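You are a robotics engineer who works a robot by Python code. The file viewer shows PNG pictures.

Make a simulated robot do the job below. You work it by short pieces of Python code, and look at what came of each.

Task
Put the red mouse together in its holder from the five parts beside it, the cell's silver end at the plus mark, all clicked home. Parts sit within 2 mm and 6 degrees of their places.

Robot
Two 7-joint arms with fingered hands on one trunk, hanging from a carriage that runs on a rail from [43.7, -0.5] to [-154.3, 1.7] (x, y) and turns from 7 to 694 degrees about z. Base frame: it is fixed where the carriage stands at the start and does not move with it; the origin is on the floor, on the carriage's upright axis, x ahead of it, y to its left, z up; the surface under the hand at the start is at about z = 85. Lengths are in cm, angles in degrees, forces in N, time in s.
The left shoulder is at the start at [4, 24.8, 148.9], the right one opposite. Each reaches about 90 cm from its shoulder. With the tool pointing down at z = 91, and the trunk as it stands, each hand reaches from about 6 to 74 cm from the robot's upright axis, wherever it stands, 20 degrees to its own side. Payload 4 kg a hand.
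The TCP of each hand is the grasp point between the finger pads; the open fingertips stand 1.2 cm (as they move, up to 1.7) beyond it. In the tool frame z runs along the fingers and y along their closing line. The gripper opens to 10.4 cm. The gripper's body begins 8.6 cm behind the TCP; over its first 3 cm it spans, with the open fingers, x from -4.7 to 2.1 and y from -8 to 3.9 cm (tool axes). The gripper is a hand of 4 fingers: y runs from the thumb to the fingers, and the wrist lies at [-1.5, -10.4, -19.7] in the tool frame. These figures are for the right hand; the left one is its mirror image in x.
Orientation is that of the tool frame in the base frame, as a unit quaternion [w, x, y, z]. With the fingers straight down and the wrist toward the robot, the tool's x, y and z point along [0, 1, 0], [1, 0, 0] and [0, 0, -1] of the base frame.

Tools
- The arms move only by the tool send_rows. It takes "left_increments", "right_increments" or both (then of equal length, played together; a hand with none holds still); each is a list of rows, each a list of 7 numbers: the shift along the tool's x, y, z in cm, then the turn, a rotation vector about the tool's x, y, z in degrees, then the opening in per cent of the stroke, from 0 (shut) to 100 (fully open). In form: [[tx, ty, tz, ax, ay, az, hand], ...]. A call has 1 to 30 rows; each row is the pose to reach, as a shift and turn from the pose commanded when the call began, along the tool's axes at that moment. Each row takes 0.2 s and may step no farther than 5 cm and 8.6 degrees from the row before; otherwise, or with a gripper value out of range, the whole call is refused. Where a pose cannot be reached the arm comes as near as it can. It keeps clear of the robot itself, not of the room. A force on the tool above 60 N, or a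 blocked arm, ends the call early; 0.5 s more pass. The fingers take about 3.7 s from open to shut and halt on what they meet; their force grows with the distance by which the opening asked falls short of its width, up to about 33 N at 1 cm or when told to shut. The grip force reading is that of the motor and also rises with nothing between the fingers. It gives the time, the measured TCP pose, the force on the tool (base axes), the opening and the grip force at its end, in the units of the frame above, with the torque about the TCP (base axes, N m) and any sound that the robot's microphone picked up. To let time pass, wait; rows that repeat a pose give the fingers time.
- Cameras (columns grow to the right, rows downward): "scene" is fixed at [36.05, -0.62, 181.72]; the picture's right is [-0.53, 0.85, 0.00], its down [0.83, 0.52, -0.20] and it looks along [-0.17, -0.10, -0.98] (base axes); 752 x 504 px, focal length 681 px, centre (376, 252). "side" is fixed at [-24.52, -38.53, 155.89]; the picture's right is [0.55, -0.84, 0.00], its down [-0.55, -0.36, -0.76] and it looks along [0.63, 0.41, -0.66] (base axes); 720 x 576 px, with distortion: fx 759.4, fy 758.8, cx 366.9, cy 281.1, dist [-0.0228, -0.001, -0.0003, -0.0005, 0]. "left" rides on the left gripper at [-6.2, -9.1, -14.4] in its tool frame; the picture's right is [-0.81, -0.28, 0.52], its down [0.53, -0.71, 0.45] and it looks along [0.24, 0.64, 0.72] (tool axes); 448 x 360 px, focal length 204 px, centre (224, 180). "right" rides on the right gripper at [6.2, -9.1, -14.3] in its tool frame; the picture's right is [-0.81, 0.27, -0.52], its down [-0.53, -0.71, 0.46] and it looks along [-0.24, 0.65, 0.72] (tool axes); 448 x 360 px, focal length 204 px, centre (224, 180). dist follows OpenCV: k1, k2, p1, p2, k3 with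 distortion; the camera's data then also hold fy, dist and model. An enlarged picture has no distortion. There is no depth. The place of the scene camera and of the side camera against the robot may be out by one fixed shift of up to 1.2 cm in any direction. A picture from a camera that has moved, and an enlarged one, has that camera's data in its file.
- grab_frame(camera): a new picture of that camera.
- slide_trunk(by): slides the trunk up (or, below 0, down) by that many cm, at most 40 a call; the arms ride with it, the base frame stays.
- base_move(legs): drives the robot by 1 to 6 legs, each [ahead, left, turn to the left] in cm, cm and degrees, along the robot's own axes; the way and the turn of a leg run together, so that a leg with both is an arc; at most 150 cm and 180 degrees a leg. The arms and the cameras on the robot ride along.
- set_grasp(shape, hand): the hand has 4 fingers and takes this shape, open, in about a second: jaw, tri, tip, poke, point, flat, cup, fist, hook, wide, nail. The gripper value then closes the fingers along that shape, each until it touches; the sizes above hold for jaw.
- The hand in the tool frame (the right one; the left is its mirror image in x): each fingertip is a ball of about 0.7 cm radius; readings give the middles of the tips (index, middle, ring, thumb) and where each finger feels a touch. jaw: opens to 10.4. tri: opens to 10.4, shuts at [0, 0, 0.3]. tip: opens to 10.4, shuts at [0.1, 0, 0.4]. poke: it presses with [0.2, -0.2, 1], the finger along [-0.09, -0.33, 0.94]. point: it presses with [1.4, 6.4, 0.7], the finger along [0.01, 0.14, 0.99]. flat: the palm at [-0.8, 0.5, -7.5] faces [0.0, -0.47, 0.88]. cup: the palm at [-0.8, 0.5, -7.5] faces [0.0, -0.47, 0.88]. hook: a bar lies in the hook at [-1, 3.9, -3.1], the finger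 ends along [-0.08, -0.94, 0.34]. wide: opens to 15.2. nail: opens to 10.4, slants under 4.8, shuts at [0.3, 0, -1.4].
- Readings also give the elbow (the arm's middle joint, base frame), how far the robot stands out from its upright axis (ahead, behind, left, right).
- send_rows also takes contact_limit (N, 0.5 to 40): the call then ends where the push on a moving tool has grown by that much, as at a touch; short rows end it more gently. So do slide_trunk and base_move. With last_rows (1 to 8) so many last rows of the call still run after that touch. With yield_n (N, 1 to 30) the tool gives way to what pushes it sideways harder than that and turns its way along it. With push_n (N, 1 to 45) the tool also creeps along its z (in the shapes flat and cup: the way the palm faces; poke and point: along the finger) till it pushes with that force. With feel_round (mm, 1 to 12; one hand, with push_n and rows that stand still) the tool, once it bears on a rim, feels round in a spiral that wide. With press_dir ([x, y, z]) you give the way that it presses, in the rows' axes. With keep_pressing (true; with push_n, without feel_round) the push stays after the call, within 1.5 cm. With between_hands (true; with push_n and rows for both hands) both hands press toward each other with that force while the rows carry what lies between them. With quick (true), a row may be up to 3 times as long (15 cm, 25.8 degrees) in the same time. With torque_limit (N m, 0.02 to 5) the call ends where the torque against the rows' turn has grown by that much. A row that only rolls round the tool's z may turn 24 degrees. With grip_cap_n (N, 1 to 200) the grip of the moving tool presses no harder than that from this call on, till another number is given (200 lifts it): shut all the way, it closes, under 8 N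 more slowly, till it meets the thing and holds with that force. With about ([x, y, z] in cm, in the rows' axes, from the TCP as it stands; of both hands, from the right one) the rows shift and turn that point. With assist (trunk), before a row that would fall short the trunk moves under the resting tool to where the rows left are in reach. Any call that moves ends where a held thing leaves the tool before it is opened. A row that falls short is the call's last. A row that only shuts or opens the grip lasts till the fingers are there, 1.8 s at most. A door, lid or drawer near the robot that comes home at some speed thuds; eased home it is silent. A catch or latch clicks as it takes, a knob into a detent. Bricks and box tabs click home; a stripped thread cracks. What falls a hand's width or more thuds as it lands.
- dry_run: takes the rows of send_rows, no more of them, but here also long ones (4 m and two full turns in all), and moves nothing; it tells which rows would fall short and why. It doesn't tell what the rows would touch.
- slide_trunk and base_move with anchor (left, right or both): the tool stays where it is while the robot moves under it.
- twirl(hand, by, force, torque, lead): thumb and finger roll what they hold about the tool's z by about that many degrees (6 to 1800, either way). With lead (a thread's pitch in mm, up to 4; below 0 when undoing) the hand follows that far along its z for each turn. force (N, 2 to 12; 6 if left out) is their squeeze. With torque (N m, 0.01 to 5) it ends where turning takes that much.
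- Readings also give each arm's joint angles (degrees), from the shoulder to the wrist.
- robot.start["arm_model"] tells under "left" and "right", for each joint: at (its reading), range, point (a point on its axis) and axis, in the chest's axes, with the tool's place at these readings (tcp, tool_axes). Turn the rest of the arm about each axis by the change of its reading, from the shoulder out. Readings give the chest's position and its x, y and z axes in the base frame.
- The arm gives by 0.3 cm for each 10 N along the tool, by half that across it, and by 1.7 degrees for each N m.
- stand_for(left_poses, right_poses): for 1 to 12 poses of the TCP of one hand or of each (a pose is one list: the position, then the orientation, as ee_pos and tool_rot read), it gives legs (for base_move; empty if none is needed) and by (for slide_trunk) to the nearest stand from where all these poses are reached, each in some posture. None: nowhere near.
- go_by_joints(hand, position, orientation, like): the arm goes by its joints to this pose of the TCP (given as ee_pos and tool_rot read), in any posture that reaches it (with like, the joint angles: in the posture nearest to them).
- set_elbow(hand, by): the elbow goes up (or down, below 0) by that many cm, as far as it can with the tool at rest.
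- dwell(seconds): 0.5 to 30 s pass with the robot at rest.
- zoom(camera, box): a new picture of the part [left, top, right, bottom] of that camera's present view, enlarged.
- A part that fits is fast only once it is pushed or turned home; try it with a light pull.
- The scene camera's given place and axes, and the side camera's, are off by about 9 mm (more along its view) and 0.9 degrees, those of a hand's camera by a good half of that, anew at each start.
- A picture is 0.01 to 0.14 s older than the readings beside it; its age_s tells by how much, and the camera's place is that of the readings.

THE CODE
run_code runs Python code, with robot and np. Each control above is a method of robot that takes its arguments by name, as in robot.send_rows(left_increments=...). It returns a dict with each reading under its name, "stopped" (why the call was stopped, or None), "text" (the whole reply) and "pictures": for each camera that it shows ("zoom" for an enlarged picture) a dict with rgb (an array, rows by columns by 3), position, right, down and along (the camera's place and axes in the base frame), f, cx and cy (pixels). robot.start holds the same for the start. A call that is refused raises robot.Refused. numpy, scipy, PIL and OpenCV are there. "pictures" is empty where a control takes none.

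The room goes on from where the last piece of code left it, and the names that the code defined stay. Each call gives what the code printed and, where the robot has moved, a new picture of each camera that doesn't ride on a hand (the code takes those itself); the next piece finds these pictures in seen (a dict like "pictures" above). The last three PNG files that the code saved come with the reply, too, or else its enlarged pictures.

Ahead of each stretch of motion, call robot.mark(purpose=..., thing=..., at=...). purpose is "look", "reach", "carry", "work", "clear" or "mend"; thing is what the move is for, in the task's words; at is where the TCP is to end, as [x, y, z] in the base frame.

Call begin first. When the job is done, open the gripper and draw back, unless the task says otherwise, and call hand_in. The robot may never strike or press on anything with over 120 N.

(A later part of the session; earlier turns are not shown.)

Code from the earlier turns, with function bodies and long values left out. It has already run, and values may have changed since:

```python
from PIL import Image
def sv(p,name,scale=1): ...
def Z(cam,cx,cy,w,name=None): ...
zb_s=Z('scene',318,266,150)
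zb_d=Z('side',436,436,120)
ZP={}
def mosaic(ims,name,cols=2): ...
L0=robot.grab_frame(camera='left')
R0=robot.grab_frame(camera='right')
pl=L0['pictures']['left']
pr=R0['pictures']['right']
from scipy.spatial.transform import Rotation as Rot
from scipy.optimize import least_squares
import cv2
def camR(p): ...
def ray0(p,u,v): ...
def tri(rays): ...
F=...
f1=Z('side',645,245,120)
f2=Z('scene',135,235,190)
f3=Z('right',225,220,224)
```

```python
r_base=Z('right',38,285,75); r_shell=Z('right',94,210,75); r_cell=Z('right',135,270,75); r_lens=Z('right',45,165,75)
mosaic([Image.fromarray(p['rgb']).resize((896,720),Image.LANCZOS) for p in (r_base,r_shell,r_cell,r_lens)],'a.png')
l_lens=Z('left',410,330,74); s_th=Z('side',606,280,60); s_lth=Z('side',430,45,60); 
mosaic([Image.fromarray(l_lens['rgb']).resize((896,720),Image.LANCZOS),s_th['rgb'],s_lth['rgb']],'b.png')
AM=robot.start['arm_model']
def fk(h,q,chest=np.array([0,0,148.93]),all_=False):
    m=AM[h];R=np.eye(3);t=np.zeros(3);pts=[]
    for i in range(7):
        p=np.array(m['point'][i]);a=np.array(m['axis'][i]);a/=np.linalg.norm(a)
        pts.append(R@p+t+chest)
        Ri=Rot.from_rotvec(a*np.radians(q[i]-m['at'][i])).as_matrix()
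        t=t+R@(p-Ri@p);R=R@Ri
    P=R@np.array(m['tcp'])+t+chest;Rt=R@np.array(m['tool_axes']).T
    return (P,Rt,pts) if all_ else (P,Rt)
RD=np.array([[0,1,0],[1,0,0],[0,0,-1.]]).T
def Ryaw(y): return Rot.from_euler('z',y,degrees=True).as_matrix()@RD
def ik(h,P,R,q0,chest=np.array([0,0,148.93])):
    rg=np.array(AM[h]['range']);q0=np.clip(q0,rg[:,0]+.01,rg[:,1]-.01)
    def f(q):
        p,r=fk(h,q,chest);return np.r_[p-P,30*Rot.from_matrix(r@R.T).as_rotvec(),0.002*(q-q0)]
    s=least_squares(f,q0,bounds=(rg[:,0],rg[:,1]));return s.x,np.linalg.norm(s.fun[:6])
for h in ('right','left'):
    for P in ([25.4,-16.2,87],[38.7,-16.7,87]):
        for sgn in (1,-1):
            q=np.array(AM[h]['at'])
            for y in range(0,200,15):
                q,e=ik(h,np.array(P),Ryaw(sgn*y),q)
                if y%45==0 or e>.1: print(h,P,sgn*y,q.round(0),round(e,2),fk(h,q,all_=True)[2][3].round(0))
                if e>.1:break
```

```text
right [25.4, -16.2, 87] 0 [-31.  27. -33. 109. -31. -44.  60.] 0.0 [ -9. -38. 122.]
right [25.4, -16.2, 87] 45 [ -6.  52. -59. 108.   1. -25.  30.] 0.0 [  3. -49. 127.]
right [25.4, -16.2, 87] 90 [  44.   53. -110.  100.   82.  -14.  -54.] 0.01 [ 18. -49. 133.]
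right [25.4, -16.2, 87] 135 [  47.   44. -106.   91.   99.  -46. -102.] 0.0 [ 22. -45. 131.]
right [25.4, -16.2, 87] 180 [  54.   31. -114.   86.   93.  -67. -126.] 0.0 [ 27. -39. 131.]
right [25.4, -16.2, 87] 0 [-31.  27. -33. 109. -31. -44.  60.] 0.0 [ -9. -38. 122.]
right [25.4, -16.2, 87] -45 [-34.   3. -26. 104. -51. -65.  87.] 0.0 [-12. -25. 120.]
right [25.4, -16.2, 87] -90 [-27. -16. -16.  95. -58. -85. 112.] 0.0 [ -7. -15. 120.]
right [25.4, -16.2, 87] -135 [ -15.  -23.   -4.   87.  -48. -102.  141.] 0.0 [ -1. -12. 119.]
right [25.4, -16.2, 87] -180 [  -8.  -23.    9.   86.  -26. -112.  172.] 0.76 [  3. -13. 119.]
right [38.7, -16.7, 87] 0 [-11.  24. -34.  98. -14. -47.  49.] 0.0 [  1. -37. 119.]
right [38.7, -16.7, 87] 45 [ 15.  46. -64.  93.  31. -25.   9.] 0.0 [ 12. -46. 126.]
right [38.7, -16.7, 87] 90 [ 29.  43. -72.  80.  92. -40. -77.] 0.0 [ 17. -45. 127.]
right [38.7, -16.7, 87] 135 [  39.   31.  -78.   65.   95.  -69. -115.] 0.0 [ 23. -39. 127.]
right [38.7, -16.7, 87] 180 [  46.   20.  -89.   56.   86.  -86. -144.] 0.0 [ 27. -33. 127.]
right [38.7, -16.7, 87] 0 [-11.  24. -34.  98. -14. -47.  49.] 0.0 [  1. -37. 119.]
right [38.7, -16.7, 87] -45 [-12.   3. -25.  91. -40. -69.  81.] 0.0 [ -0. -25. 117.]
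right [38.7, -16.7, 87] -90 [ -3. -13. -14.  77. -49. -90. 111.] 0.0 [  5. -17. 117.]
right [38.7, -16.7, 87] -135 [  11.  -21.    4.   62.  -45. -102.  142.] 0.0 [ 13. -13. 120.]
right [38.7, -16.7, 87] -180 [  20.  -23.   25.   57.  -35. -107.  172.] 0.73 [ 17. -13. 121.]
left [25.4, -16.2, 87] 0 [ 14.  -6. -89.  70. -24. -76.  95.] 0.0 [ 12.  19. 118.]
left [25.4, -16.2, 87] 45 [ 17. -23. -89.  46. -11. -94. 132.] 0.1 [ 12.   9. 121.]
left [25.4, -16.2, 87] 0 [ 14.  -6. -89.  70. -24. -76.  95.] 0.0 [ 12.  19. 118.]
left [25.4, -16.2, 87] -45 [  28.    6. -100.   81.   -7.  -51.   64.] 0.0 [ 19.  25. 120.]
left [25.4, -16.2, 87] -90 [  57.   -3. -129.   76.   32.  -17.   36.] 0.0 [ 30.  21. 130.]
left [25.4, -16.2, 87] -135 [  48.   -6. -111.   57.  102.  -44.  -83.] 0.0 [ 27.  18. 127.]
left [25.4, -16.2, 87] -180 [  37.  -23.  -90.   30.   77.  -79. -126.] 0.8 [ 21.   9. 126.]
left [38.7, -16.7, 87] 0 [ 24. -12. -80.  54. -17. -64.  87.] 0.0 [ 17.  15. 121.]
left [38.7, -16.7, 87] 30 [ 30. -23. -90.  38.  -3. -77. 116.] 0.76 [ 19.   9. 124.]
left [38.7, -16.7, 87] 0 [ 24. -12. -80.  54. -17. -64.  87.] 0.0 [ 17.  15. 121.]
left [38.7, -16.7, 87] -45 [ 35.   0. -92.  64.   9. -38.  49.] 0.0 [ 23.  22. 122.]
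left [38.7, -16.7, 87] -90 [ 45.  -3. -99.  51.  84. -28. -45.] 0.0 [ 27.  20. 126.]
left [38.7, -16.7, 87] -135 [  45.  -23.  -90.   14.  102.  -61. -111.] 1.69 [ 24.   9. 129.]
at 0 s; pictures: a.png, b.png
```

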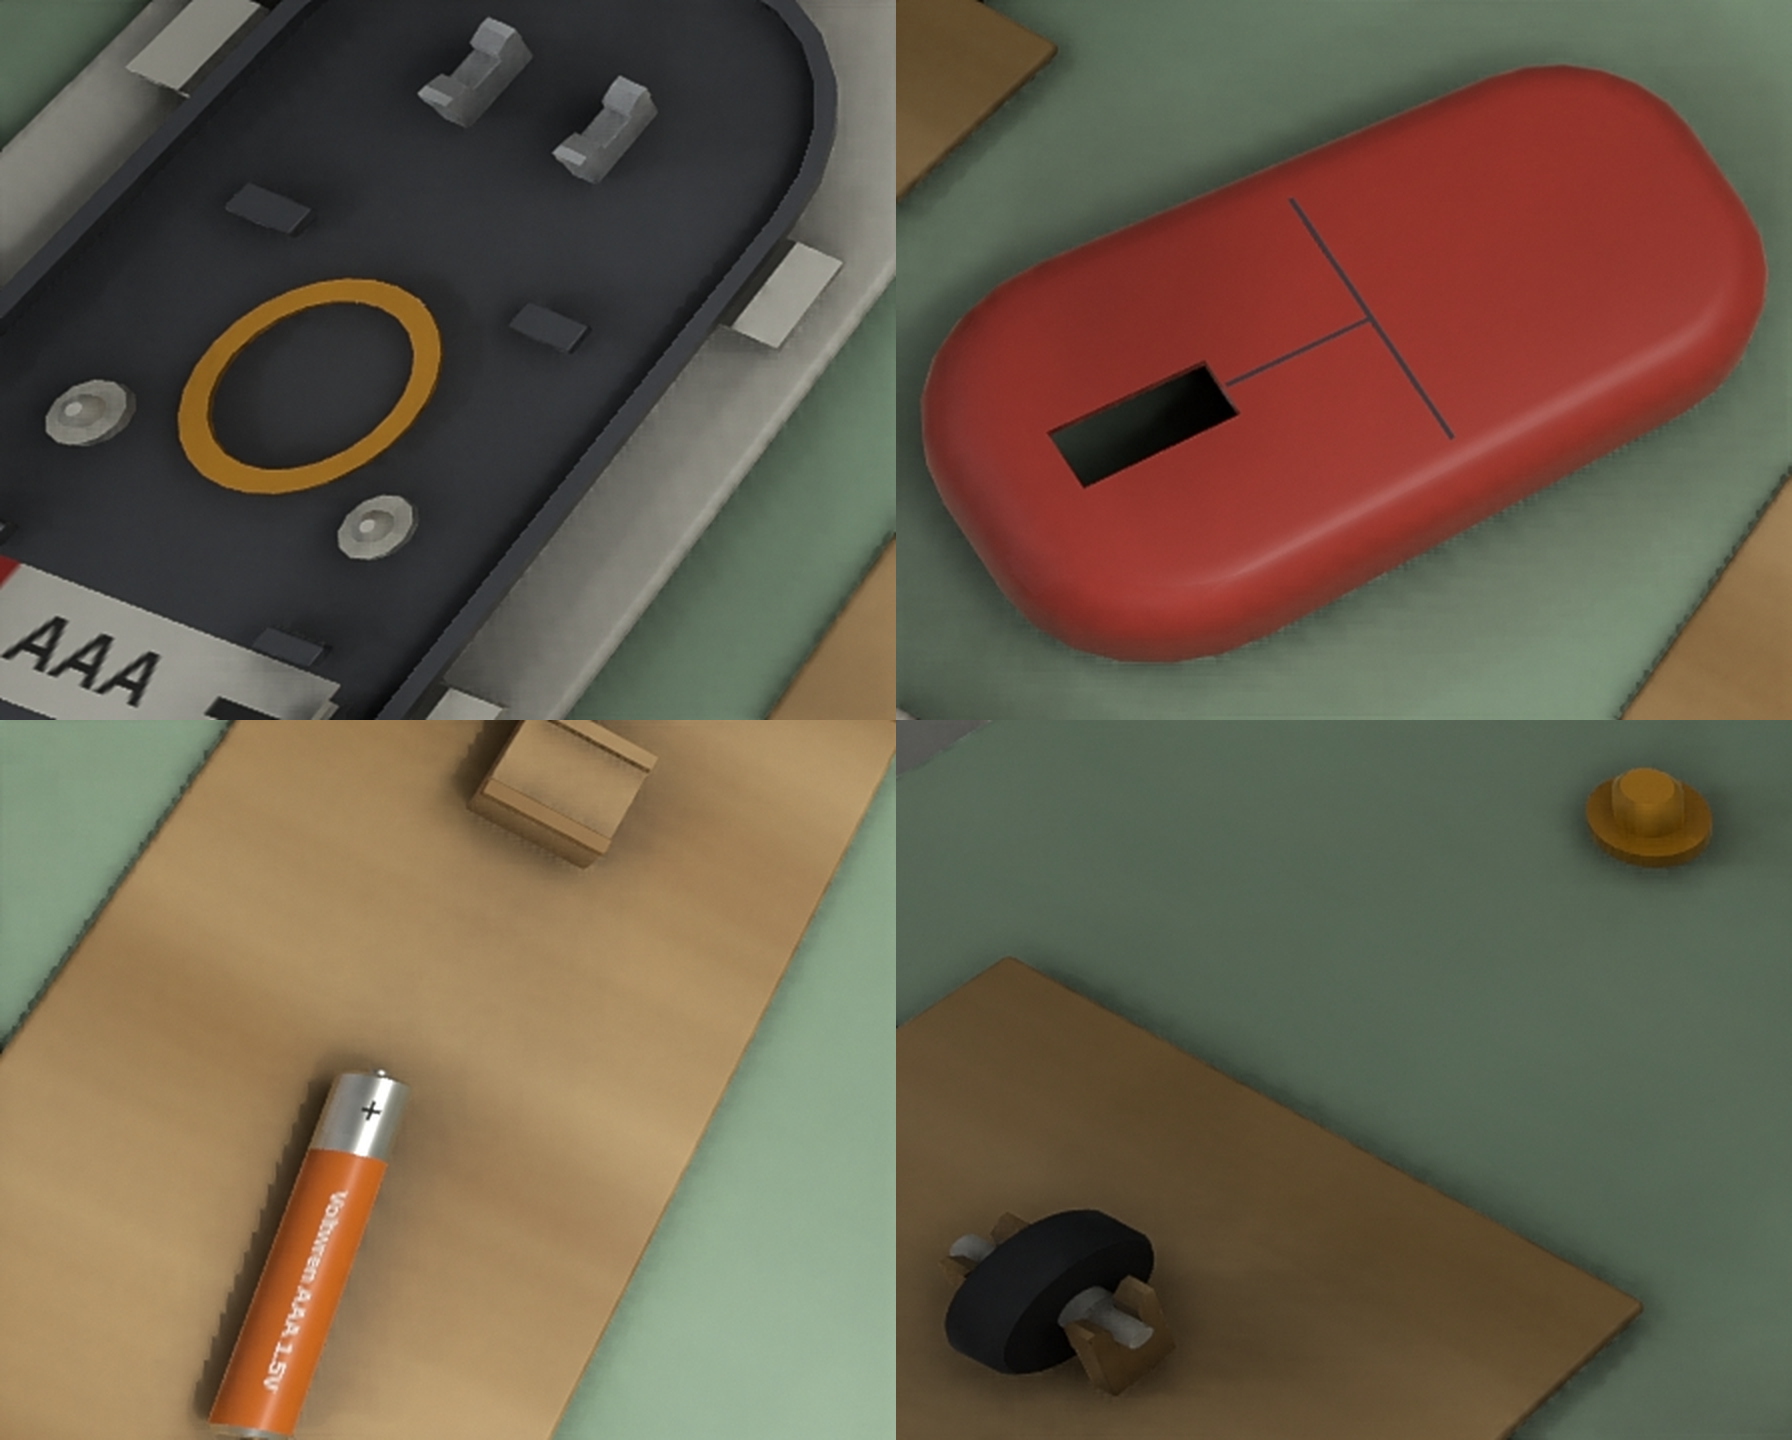

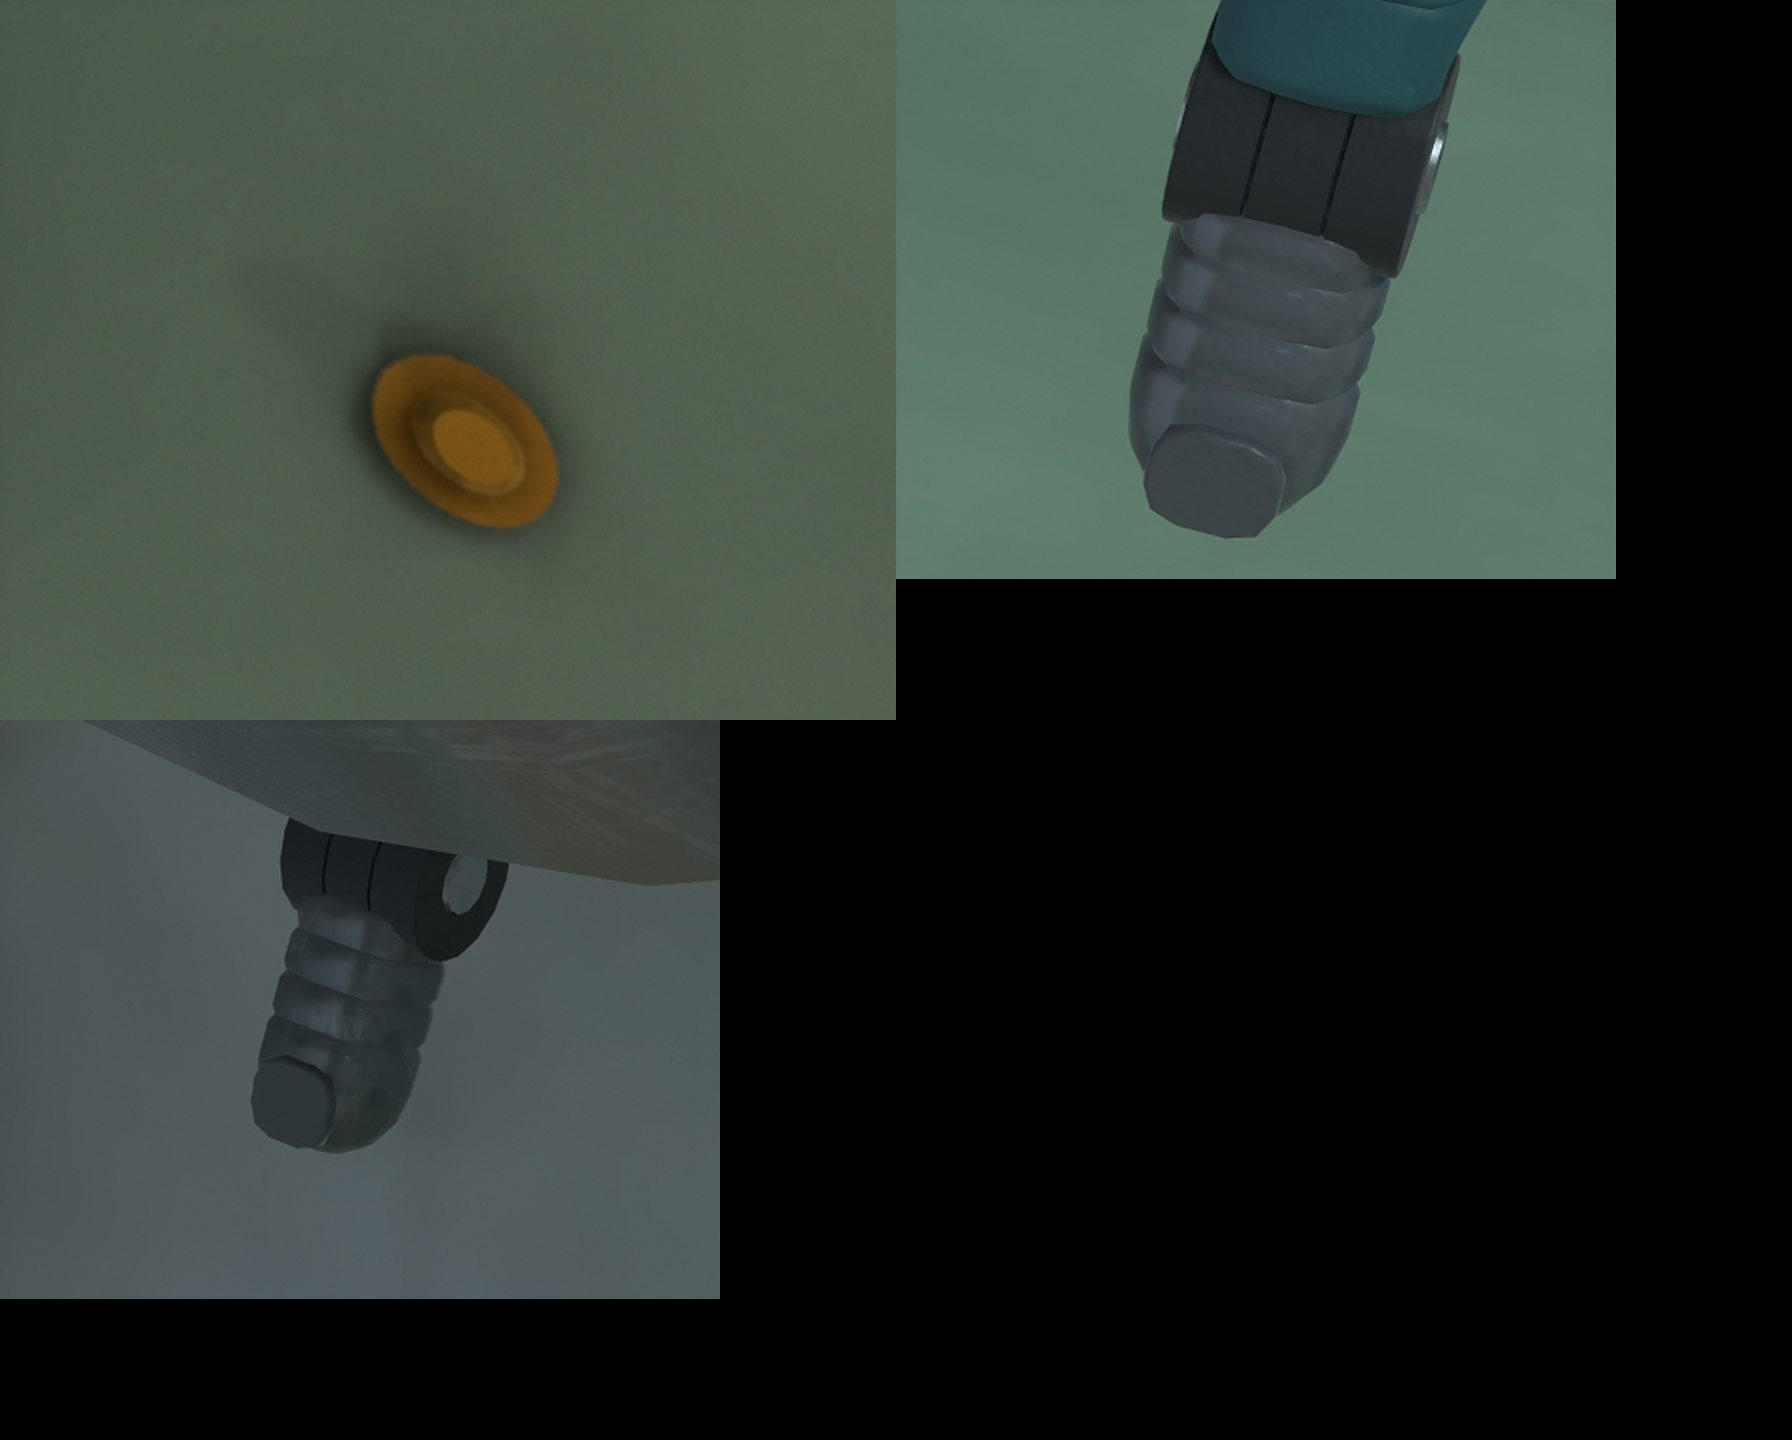

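```python
cs={'mRa':((176,296),(607,410)),'mRb':((225,330),(538,379)),'mRc':((311,202),(454,512)),'mRd':((263,171),(530,553)),
    'mLa':((296,378),(452,340)),'mLb':((349,411),(396,314)),'mLc':((433,279),(294,426)),'mLd':((382,246),(355,458))}
ZC={k:(Z('scene',*a,62),Z('side',*b,60)) for k,(a,b) in cs.items()}
def crop(p,cx,cy,w=200,s=2):
    return Image.fromarray(p['rgb']).crop((cx-w//2,cy-w//2,cx+w//2,cy+w//2)).resize((w*s,w*s),Image.LANCZOS)
mosaic([crop(ZC[k][0],376,252) for k in cs],'a.png',4)
mosaic([crop(ZC[k][1],360,290) for k in cs],'b.png',4)
r_f=Z('right',245,165,56); r_t=Z('right',203,290,56)
mosaic([Image.fromarray(p['rgb']).resize((896,720),Image.LANCZOS) for p in (r_f,r_t)],'c.png')
```

```text
Traceback (most recent call last):
  File "code8", line 4, in <module>
    ZC={k:(Z('scene',*a,62),Z('side',*b,60)) for k,(a,b) in cs.items()}
                            ~^^^^^^^^^^^^^^
  File "code2", line 5, in Z
    p=robot.zoom(camera=cam,box=[cx-w/2,cy-h/2,cx+w/2,cy+h/2])['pictures']['zoom']
      ~~~~~~~~~~^^^^^^^^^^^^^^^^^^^^^^^^^^^^^^^^^^^^^^^^^^^^^^
Refused: 577.0 is not a number from 0 to 576
at 0 s; pictures: 036_zoom.png, 037_zoom.png, 038_zoom.png
```

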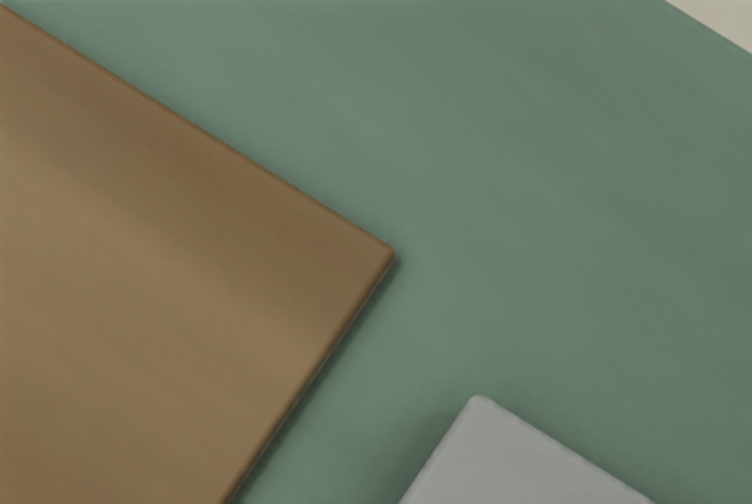

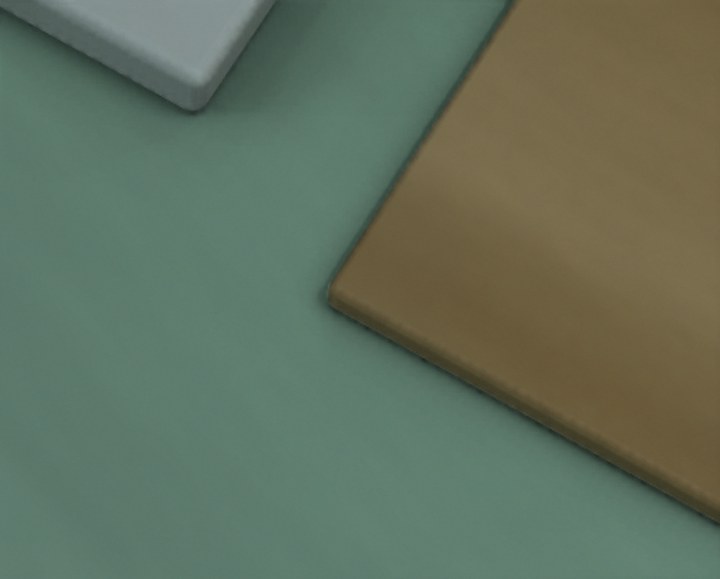

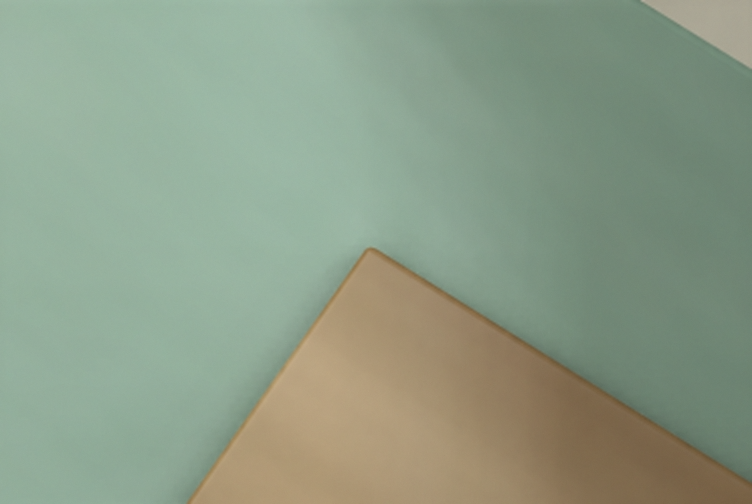

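```python
def Z(cam,cx,cy,w,name=None):
    W,H={'scene':(752,504),'side':(720,576),'left':(448,360),'right':(448,360)}[cam]
    h=w*H/W
    cx=float(np.clip(cx,w/2,W-w/2));cy=float(np.clip(cy,h/2,H-h/2))
    p=robot.zoom(camera=cam,box=[max(0,cx-w/2),max(0,cy-h/2),min(W,cx+w/2),min(H,cy+h/2)])['pictures']['zoom']
    p['cam']=cam
    if name: sv(p,name)
    return p
cs['mRd']=((263,171),(530,551))
ZC={k:(Z('scene',*a,62),Z('side',*b,60)) for k,(a,b) in cs.items()}
def crop(p,cx,cy,w=200,s=2):
    return Image.fromarray(p['rgb']).crop((cx-w//2,cy-w//2,cx+w//2,cy+w//2)).resize((w*s,w*s),Image.LANCZOS)
mosaic([crop(ZC[k][0],376,252) for k in cs],'a.png',4)
mosaic([crop(ZC[k][1],360,290) for k in cs],'b.png',4)
r_f=Z('right',245,165,56); r_t=Z('right',203,290,56)
mosaic([Image.fromarray(p['rgb']).resize((896,720),Image.LANCZOS) for p in (r_f,r_t)],'c.png')
```

```text
at 0 s; pictures: a.png, b.png, c.png
```

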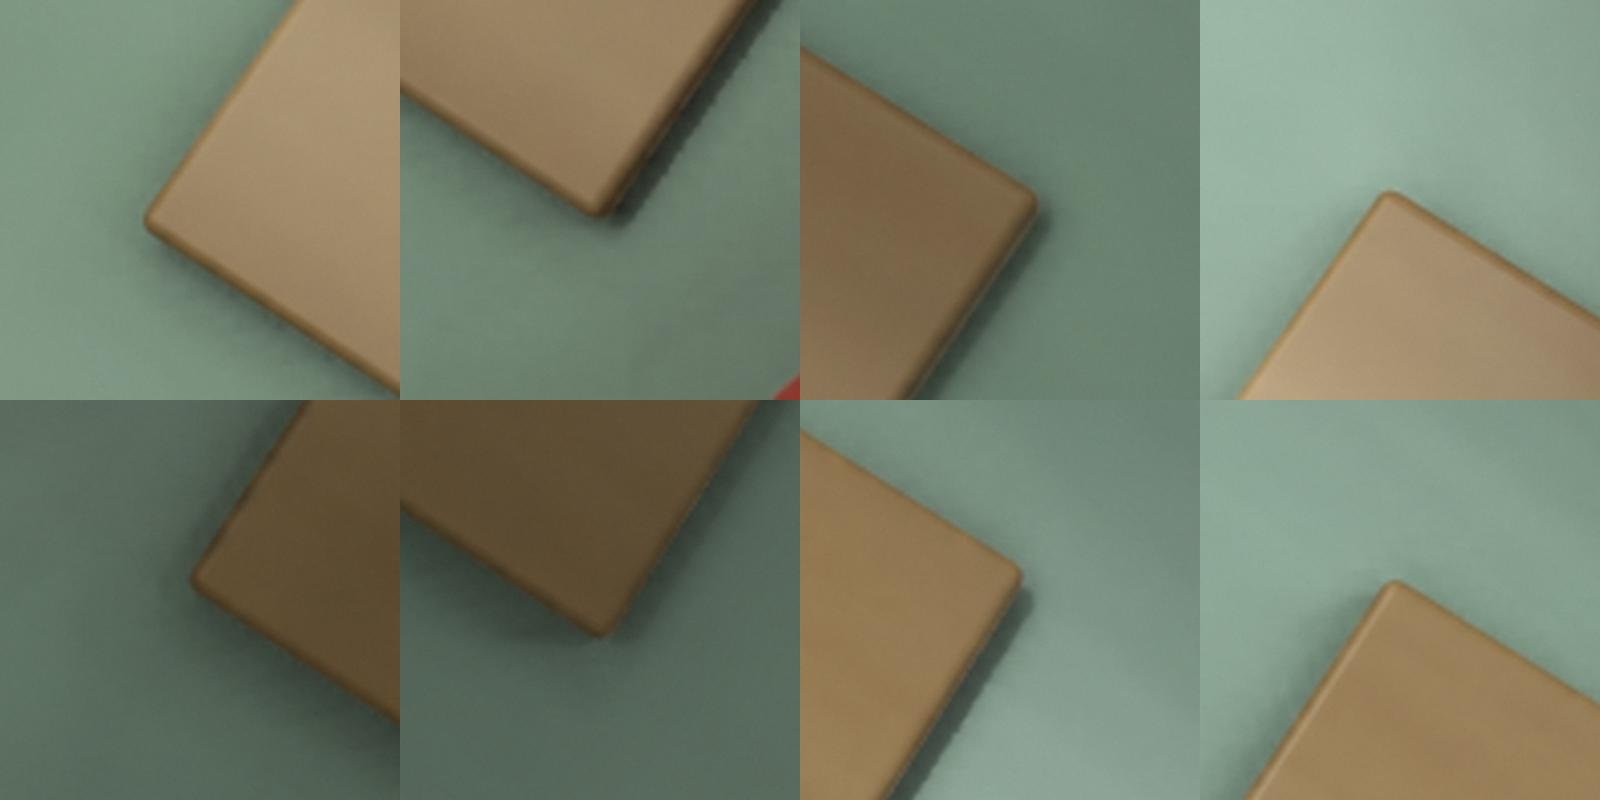

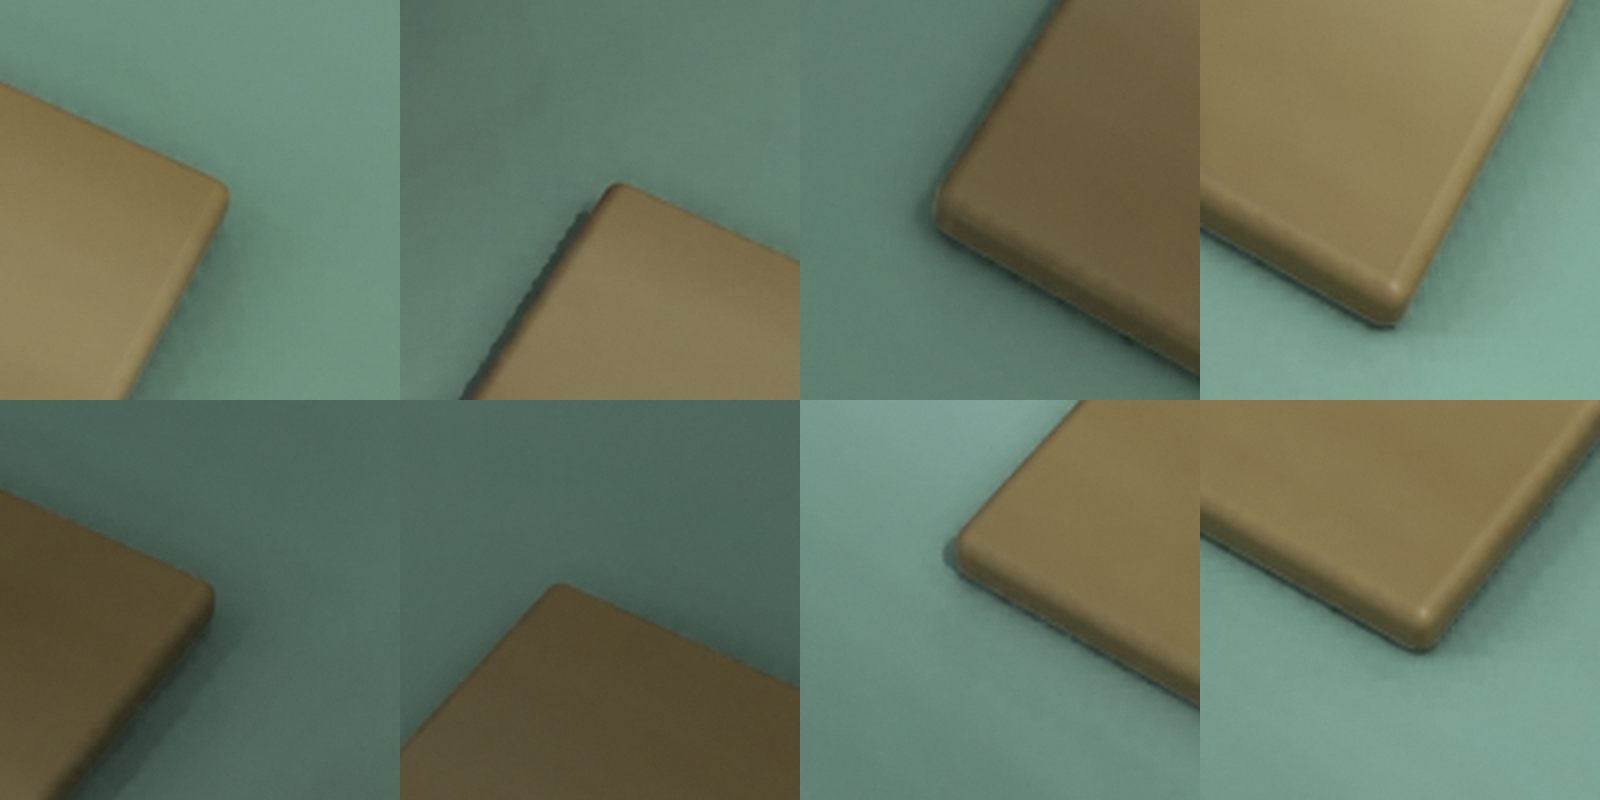

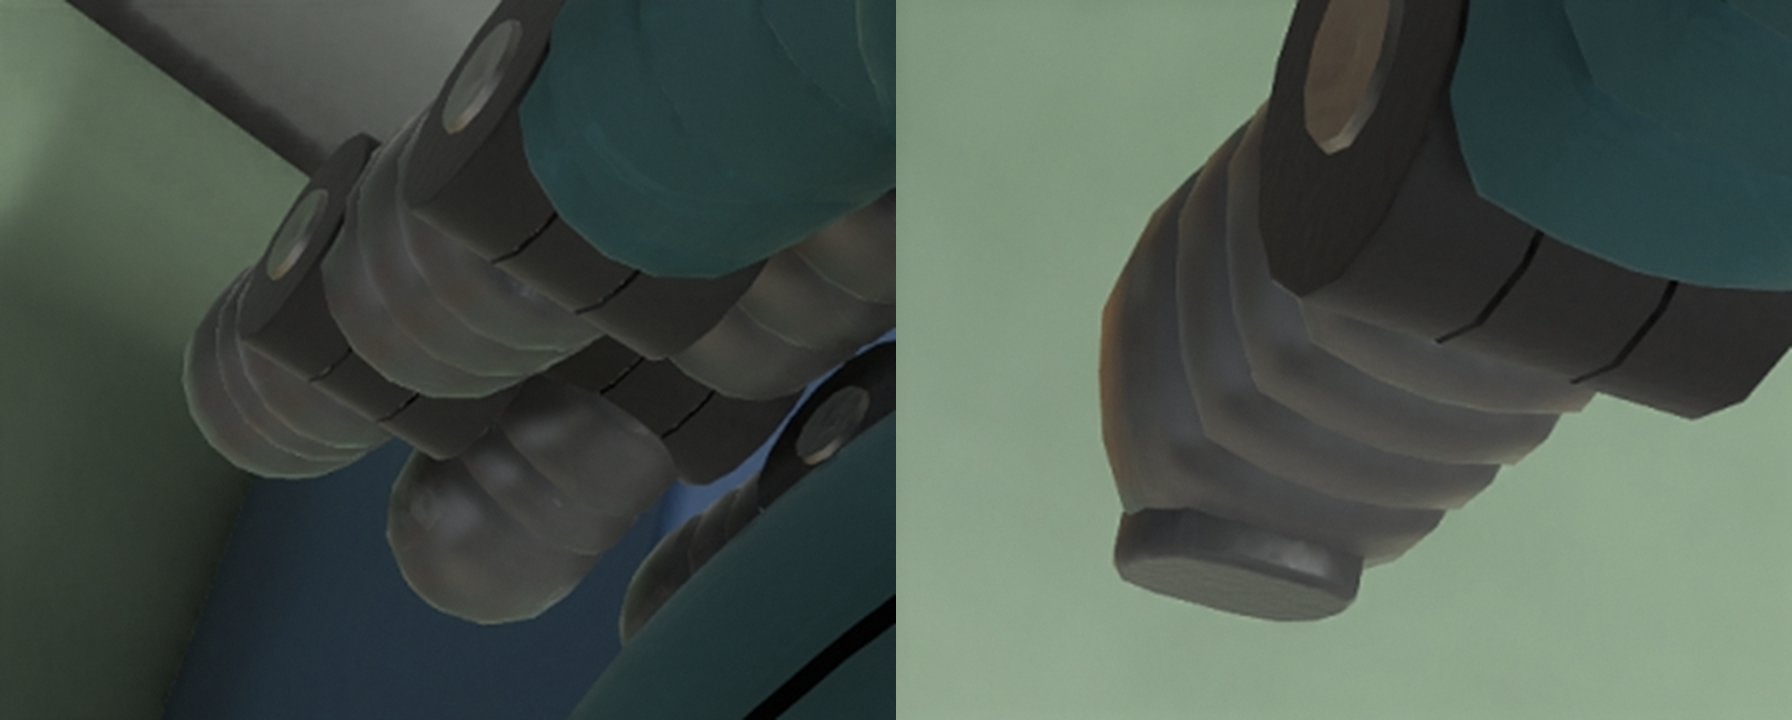

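```python
for k in ZP: ZP[k][0]['cam']='scene';ZP[k][1]['cam']='side'
for p,c in ((zb_s,'scene'),(zb_d,'side'),(f1,'side'),(f2,'scene'),(f3,'right'),(r_base,'right'),(r_shell,'right'),(r_cell,'right'),(r_lens,'right'),(l_lens,'left'),(s_th,'side'),(s_lth,'side'),(pl,'left'),(pr,'right')): p['cam']=c
OBS=[]
def ob(n,p,u,v,s=1.5): OBS.append((n,p,u,v,s))
for k,o in F.items():
    if k=='axleR': continue
    for (p,u,v) in o: ob(k,p,u,v)
for k,a,b in zip(cs,[(160,219),(197,202),(221,203),(189,206),(204,178),(200,223),(208,175),(195,195)],[(214,195),(220,198),(153,195),(190,288),(200,195),(160,197),(174,143),(222,215)]):
    ob(k,ZC[k][0],276+a[0]/2,152+a[1]/2,2);ob(k,ZC[k][1],260+b[0]/2,190+b[1]/2,2)
for n,p,u,v in [('ring',r_base,310,386),('postP',r_base,73,409),('postM',r_base,366,526),
  ('shT',r_shell,1369-896,319),('shL1',r_shell,1452-896,438),('shL2',r_shell,1291-896,199),('shS1',r_shell,1240-896,413),('shS2',r_shell,1084-896,489),('shS3',r_shell,1046-896,432),('shS4',r_shell,1204-896,360),
  ('cell+',r_cell,371,1110-720),('lens_top',r_lens,1646-896,786-720),('mLa',r_lens,1632-896,1306-720),('mLb',r_lens,1009-896,965-720),('lens_top',l_lens,474,446)]:
    ob(n,p,u/2,v/2,1)
def qR(q): return Rot.from_quat([q[1],q[2],q[3],q[0]]).as_matrix()
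def tipsW(r,h='right'): return np.array(r[h+'_ee_pos'])+np.array(r[h+'_fingertips'])@qR(r[h+'_tool_rot']).T
KN={}
tw=tipsW(robot.start);tl=tipsW(robot.start,'left')
for i,n in enumerate(['i0','m0','r0','t0']): KN[n]=(tw[i],0.1)
KN['lt0']=(tl[3],0.1)
ob('m0',f1,634/1.5,286/1.5,3);ob('r0',f1,800/1.5,303/1.5,3);ob('i0',f1,488/1.5,228/1.5,4);ob('t0',s_th,342,420,8);ob('lt0',s_lth,338,360,6)
ob('m0',r_f,497/2,522/2,4);ob('i0',r_f,295/2,375/2,4);ob('t0',r_t,384/2,400/2,15);ob('t0',f2,850/1.5,85/1.5,4);ob('i0',f2,492/1.5,640/1.5,4)
LEVEL=[list(cs.keys()),['shT','shL1','shL2','shS1','shS2','shS3','shS4'],['pcb_h1','pcb_h2','pcb_c','pcb_k1','pcb_k2','pcb_k3'],['postM','postP'],['plus','minus']]
CAMS=['scene','side','right','left'];CAL={c:np.zeros(6) for c in CAMS};PC={}
def pkey(p): return (p['cam'],)+tuple(np.round(p['position'],2))
def cpose(p,cal=None,pc=None):
    c=(cal or CAL)[p['cam']]
    if '_R' not in p: p['_R']=camR(p)
    R=p['_R'];o=np.array(p['position'])+R@c[:3];R=R@Rot.from_rotvec(np.radians(c[3:])).as_matrix()
    d=(PC if pc is None else pc).get(pkey(p))
    if d is not None: o=o+d[:3];R=Rot.from_rotvec(np.radians(d[3:])).as_matrix()@R
    return o,R
def proj(p,X,cal=None,pc=None):
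    o,R=cpose(p,cal,pc);Y=(np.asarray(X,float)-o)@R
    return np.stack([p['cx']+p['f']*Y[...,0]/Y[...,2],p['cy']+p['f']*Y[...,1]/Y[...,2]],-1)
def ray(p,u,v):
    o,R=cpose(p);d=R@np.array([(u-p['cx'])/p['f'],(v-p['cy'])/p['f'],1.]);return o,d/np.linalg.norm(d)
def onz(p,u,v,z):
    o,d=ray(p,u,v);return o+d*(z-o[2])/d[2]
def T(*obs): return tri([ray(*o) for o in obs])
PT={};ZK={}
def BA(verbose=True):
    global CAL,PT,PC
    names=sorted({o[0] for o in OBS});pk=sorted({pkey(o[1]) for o in OBS if o[1]['cam'] in('left','right')})
    X0=[PT[n] if n in PT else KN[n][0] if n in KN else tri([ray(*o[1:4]) for o in OBS if o[0]==n])[0] for n in names]
    x0=np.r_[np.concatenate([CAL[c] for c in CAMS]),np.concatenate([PC.get(k,np.zeros(6)) for k in pk]),np.ravel(X0)]
    def un(x):
        return {c:x[6*i:6*i+6] for i,c in enumerate(CAMS)},{k:x[24+6*i:30+6*i] for i,k in enumerate(pk)},dict(zip(names,x[24+6*len(pk):].reshape(-1,3)))
    def f(x):
        cal,pc,pt=un(x);r=[];cache={}
        for n,p,u,v,s in OBS:
            k=pkey(p)
            if k not in cache: cache[k]=cpose(p,cal,pc)
            o,R=cache[k];Y=(pt[n]-o)@R
            r+= [(p['cx']+p['f']*Y[0]/Y[2]-u)/s,(p['cy']+p['f']*Y[1]/Y[2]-v)/s]
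        for c in CAMS: r+=list(cal[c]/(np.array([.9,.9,1.2,.7,.7,.7]) if c in('scene','side') else np.array([.35,.35,.5,.4,.4,.4])))
        for k in pk: r+=list(pc[k]/np.array([.04,.04,.04,.08,.08,.08]))
        for n in KN:
            if n in pt: r+=list((pt[n]-KN[n][0])/KN[n][1])
        for n in ZK: r.append((pt[n][2]-ZK[n][0])/ZK[n][1])
        for g in LEVEL:
            z=np.array([pt[n][2] for n in g if n in pt]);r+=list((z-z.mean())/0.01)
        return np.array(r)
    s=least_squares(f,x0,loss='soft_l1',f_scale=2)
    CAL,PC,PT=un(s.x)
    C=np.linalg.inv(s.jac.T@s.jac);sd=un(np.sqrt(np.diag(C)))
    if verbose:
        print('cost',s.cost,len(s.fun))
        for c in CAMS: print(c,CAL[c],sd[0][c])
        for k in pk: print(np.array(k[1:]),PC[k])
        for i,o in enumerate(OBS):
            if np.hypot(*s.fun[2*i:2*i+2])>2: print('  big',o[0],o[1]['cam'],s.fun[2*i:2*i+2]*o[4])
    return sd[2]
sd=BA()
for n in PT: print(n,PT[n],sd[n])
```

```text
cost 14.024885600721978 246
scene [-0.667 -0.465 -0.635  0.036  0.257 -0.163] [0.275 0.335 0.334 0.224 0.158 0.193]
side [ 0.462  0.502  0.012  0.008  0.621 -0.02 ] [0.295 0.138 0.307 0.086 0.166 0.135]
right [ 0.135  0.453  0.6   -0.651 -0.35  -0.017] [0.111 0.1   0.16  0.188 0.204 0.177]
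left [-0.317 -0.037  0.733  0.173 -0.406  0.124] [0.333 0.286 0.468 0.372 0.417 0.358]
[ 51.06  -4.11 130.68] [ 0.004  0.004 -0.001  0.012 -0.012 -0.   ]
[ 25.61 -23.83 126.13] [-0.001 -0.005 -0.004  0.003  0.024 -0.004]
cell+ [ 31.755 -27.835  86.161] [0.108 0.067 0.197]
i0 [ 40.398 -29.59  111.503] [0.077 0.059 0.073]
lens_top [47.419 -6.176 85.921] [0.175 0.116 0.217]
lt0 [ 54.257   2.063 116.128] [0.095 0.094 0.087]
m0 [ 40.444 -31.269 111.392] [0.081 0.059 0.072]
mLa [ 40.452 -11.298  84.991] [0.141 0.099 0.21 ]
mLb [40.581 -2.459 84.988] [0.156 0.138 0.21 ]
mLc [18.169 -2.15  84.99 ] [0.126 0.179 0.209]
mLd [ 18.056 -10.999  84.989] [0.118 0.143 0.209]
mRa [ 40.166 -32.39   84.99 ] [0.132 0.07  0.209]
mRb [ 40.286 -23.528  84.99 ] [0.131 0.064 0.209]
mRc [ 17.893 -23.221  84.99 ] [0.119 0.105 0.209]
mRd [ 17.771 -32.083  84.989] [0.128 0.095 0.21 ]
minus [ 22.658 -18.84   85.707] [0.113 0.106 0.205]
pcb_c [22.78  -7.984 85.229] [0.115 0.143 0.206]
pcb_h1 [21.139 -8.609 85.228] [0.116 0.144 0.206]
pcb_h2 [23.003 -6.237 85.229] [0.117 0.149 0.206]
pcb_k1 [20.3   -8.709 85.227] [0.116 0.146 0.206]
pcb_k2 [22.902 -5.397 85.229] [0.118 0.153 0.206]
pcb_k3 [ 22.831 -10.692  85.228] [0.113 0.132 0.206]
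plus [ 22.84  -15.535  85.706] [0.113 0.116 0.205]
postM [ 24.498 -18.676  86.613] [0.107 0.1   0.198]
postP [ 24.546 -15.667  86.612] [0.108 0.11  0.198]
r0 [ 40.483 -32.926 111.803] [0.09  0.065 0.076]
ring [ 25.399 -17.207  85.95 ] [0.108 0.103 0.204]
shL1 [ 37.56  -19.369  86.919] [0.119 0.074 0.196]
shL2 [ 39.466 -15.625  86.919] [0.128 0.083 0.196]
shS1 [ 36.569 -16.999  86.919] [0.119 0.082 0.196]
shS2 [ 34.861 -16.141  86.918] [0.116 0.087 0.196]
shS3 [ 35.273 -15.334  86.919] [0.118 0.089 0.196]
shS4 [ 36.976 -16.2    86.919] [0.121 0.084 0.196]
shT [ 38.491 -17.492  86.919] [0.123 0.078 0.196]
sw1 [ 22.701 -10.037  85.905] [0.112 0.134 0.202]
sw2 [24.749 -7.432 85.914] [0.115 0.14  0.203]
t0 [ 28.605 -30.178 111.533] [0.079 0.068 0.077]
at 0 s; pictures: none, as the robot has not moved
```

```python
bf_s=Z('scene',308,283,66);bf_d=Z('side',448,416,56);br_s=Z('scene',326,250,70);br_d=Z('side',425,453,60)
mosaic([bf_s['rgb'],bf_d['rgb']],'a.png');mosaic([br_s['rgb'],br_d['rgb']],'b.png')
```

```text
at 0 s; pictures: a.png, b.png
```

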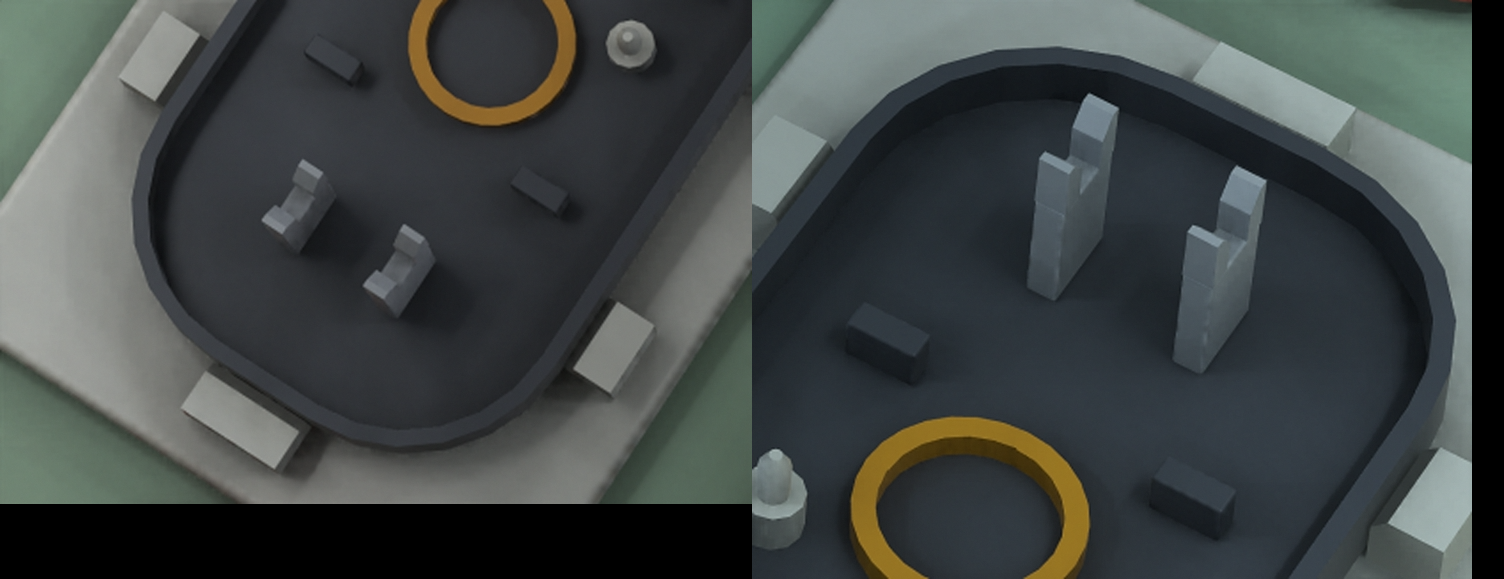

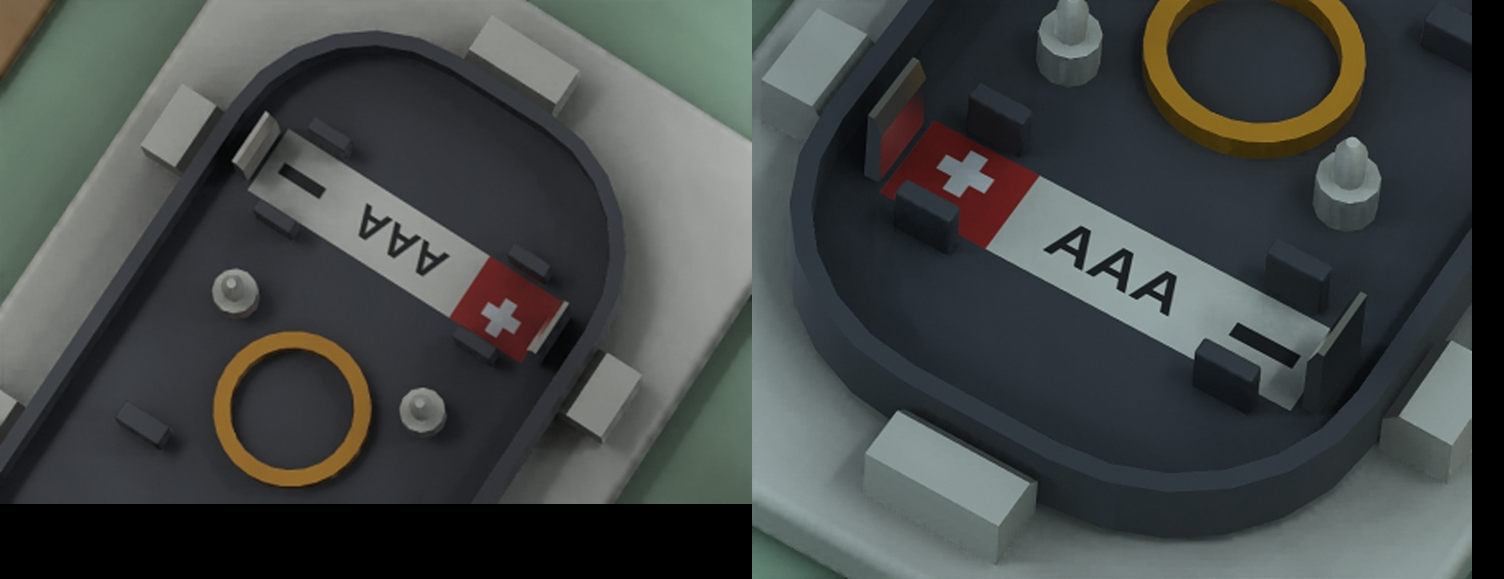

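```python
def show(n,*o):
    x,e=T(*o);print(n,x,np.round(e,3));return x
show('forkP rear top',(bf_s,411,230),(bf_d,1057-752,160),(r_base,437/2,96/2))
show('forkM rear top',(bf_s,312,165),(bf_d,1205-752,234),(r_base,570/2,155/2))
show('forkP front top',(bf_s,375,291),(bf_d,1104-752,101),(r_base,503/2,23/2))
show('forkM front top',(bf_s,273,227),(bf_d,1252-752,174),(r_base,633/2,82/2))
show('ribP',(bf_s,539,190),(bf_d,888-752,327),(r_base,266/2,210/2))
show('ribM',(bf_s,333,59),(bf_d,1192-752,485),(r_base,548/2,328/2))
show('cribM rear',(br_s,330,135),(br_d,1227-752,360))
show('cribP rear',(br_s,530,262),(br_d,927-752,201))
show('cribM front',(br_s,275,218),(br_d,1298-752,262))
show('cribP front',(br_s,475,346),(br_d,1000-752,104))
show('contP top rear',(br_s,568,304),(br_d,868-752,117))
show('contP top front',(br_s,536,353),(br_d,917-752,59))
show('contM top rear',(br_s,266,114),(br_d,1319-752,360))
show('contM top front',(br_s,234,162),(br_d,1363-752,294))
show('blkRear c',(br_s,491,17),(br_d,998-752,527))
show('blkRear c2',(br_s,579,73),(br_d,864-752,455))
show('label c',(br_s,490,258),(br_d,986-752,249))
show('label c2',(br_s,450,316),(br_d,1040-752,177))
def ortho(p,c,z,w=12,ppc=80,yaw=0,grid=1,h=None):
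    h=h or w;nu=int(w*ppc);nv=int(h*ppc)
    a=(np.arange(nu)+.5-nu/2)/ppc;b=(np.arange(nv)+.5-nv/2)/ppc
    U,V=np.meshgrid(a,-b);cy_,sy_=np.cos(np.radians(yaw)),np.sin(np.radians(yaw))
    X=np.stack([c[0]+U*cy_-V*sy_,c[1]+U*sy_+V*cy_,z+0*U],-1);uv=(proj(p,X)-.5).astype(np.float32)
    im=cv2.remap(np.asarray(p['rgb']),uv[...,0],uv[...,1],cv2.INTER_CUBIC)
    im=(255*(im/255.)**0.7).astype(np.uint8)
    if grid:
        ov=im.copy()
        for g in np.arange(-20,20.1,grid):
            col=(255,0,255) if abs(g)<1e-6 else (255,255,0)
            cv2.line(ov,(int(nu/2+g*ppc),0),(int(nu/2+g*ppc),nv),col,1);cv2.line(ov,(0,int(nv/2+g*ppc)),(nu,int(nv/2+g*ppc)),col,1)
        im=cv2.addWeighted(ov,.4,im,.6,0)
    return im
Image.fromarray(ortho(zb_s,PT['ring'],86.2,12,100,-0.8,h=8)).save('a.png')
Image.fromarray(ortho(zb_d,PT['ring'],86.2,12,100,-0.8,h=8)).save('b.png')
w0,w1=ZP['wheel']
show('axleR',(w0,301,781-579),(w1,1195-752,899-579),(r_lens,(1143-896)/2,(1335-720)/2))
show('wheel c',(w0,381,831-579),(w1,1109-752,860-579),(r_lens,(1049-896)/2,(1291-720)/2))
c0,c1=ZP['cell']
show('cell minus',(c0,450,660-579),(c1,1083-752,1048-579))
l0,l1=ZP['lens']
show('flange top',(l0,378.5,259.5),(l1,1121-752,298),(l_lens,465/2,441/2))
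```

```text
forkP rear top [ 28.114 -16.515  87.554] [0.019 0.017 0.025]
forkM rear top [ 28.085 -18.007  87.547] [0.023 0.007 0.029]
forkP front top [ 28.988 -16.509  87.486] [0.022 0.004 0.021]
forkM front top [ 28.972 -18.013  87.473] [0.012 0.008 0.012]
ribP [ 26.688 -15.665  86.107] [0.016 0.003 0.014]
ribM [ 26.648 -18.778  86.053] [0.014 0.012 0.011]
cribM rear [ 22.013 -18.765  86.174] [0.008 0.008]
cribP rear [ 22.066 -15.547  86.157] [0.003 0.003]
cribM front [ 23.359 -18.781  86.134] [0.01 0.01]
cribP front [ 23.421 -15.558  86.137] [0.006 0.006]
contP top rear [ 22.335 -14.743  86.553] [0.012 0.012]
contP top front [ 23.14  -14.771  86.568] [0.016 0.016]
contM top rear [ 22.264 -19.579  86.496] [0.024 0.024]
contM top front [ 23.063 -19.583  86.578] [0.01 0.01]
blkRear c [ 19.447 -17.834  85.942] [0.012 0.012]
blkRear c2 [ 19.472 -16.411  85.915] [0.01 0.01]
label c [ 22.232 -16.112  85.65 ] [0.001 0.001]
label c2 [ 23.196 -16.138  85.688] [0.001 0.001]
axleR [36.59  -7.909 86.454] [0.02  0.011 0.029]
wheel c [36.566 -6.817 86.489] [0.006 0.01  0.014]
cell minus [ 27.939 -28.598  85.609] [0.01 0.01]
flange top [47.41  -6.171 85.157] [0.002 0.004 0.002]
at 0 s; pictures: a.png, b.png
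```

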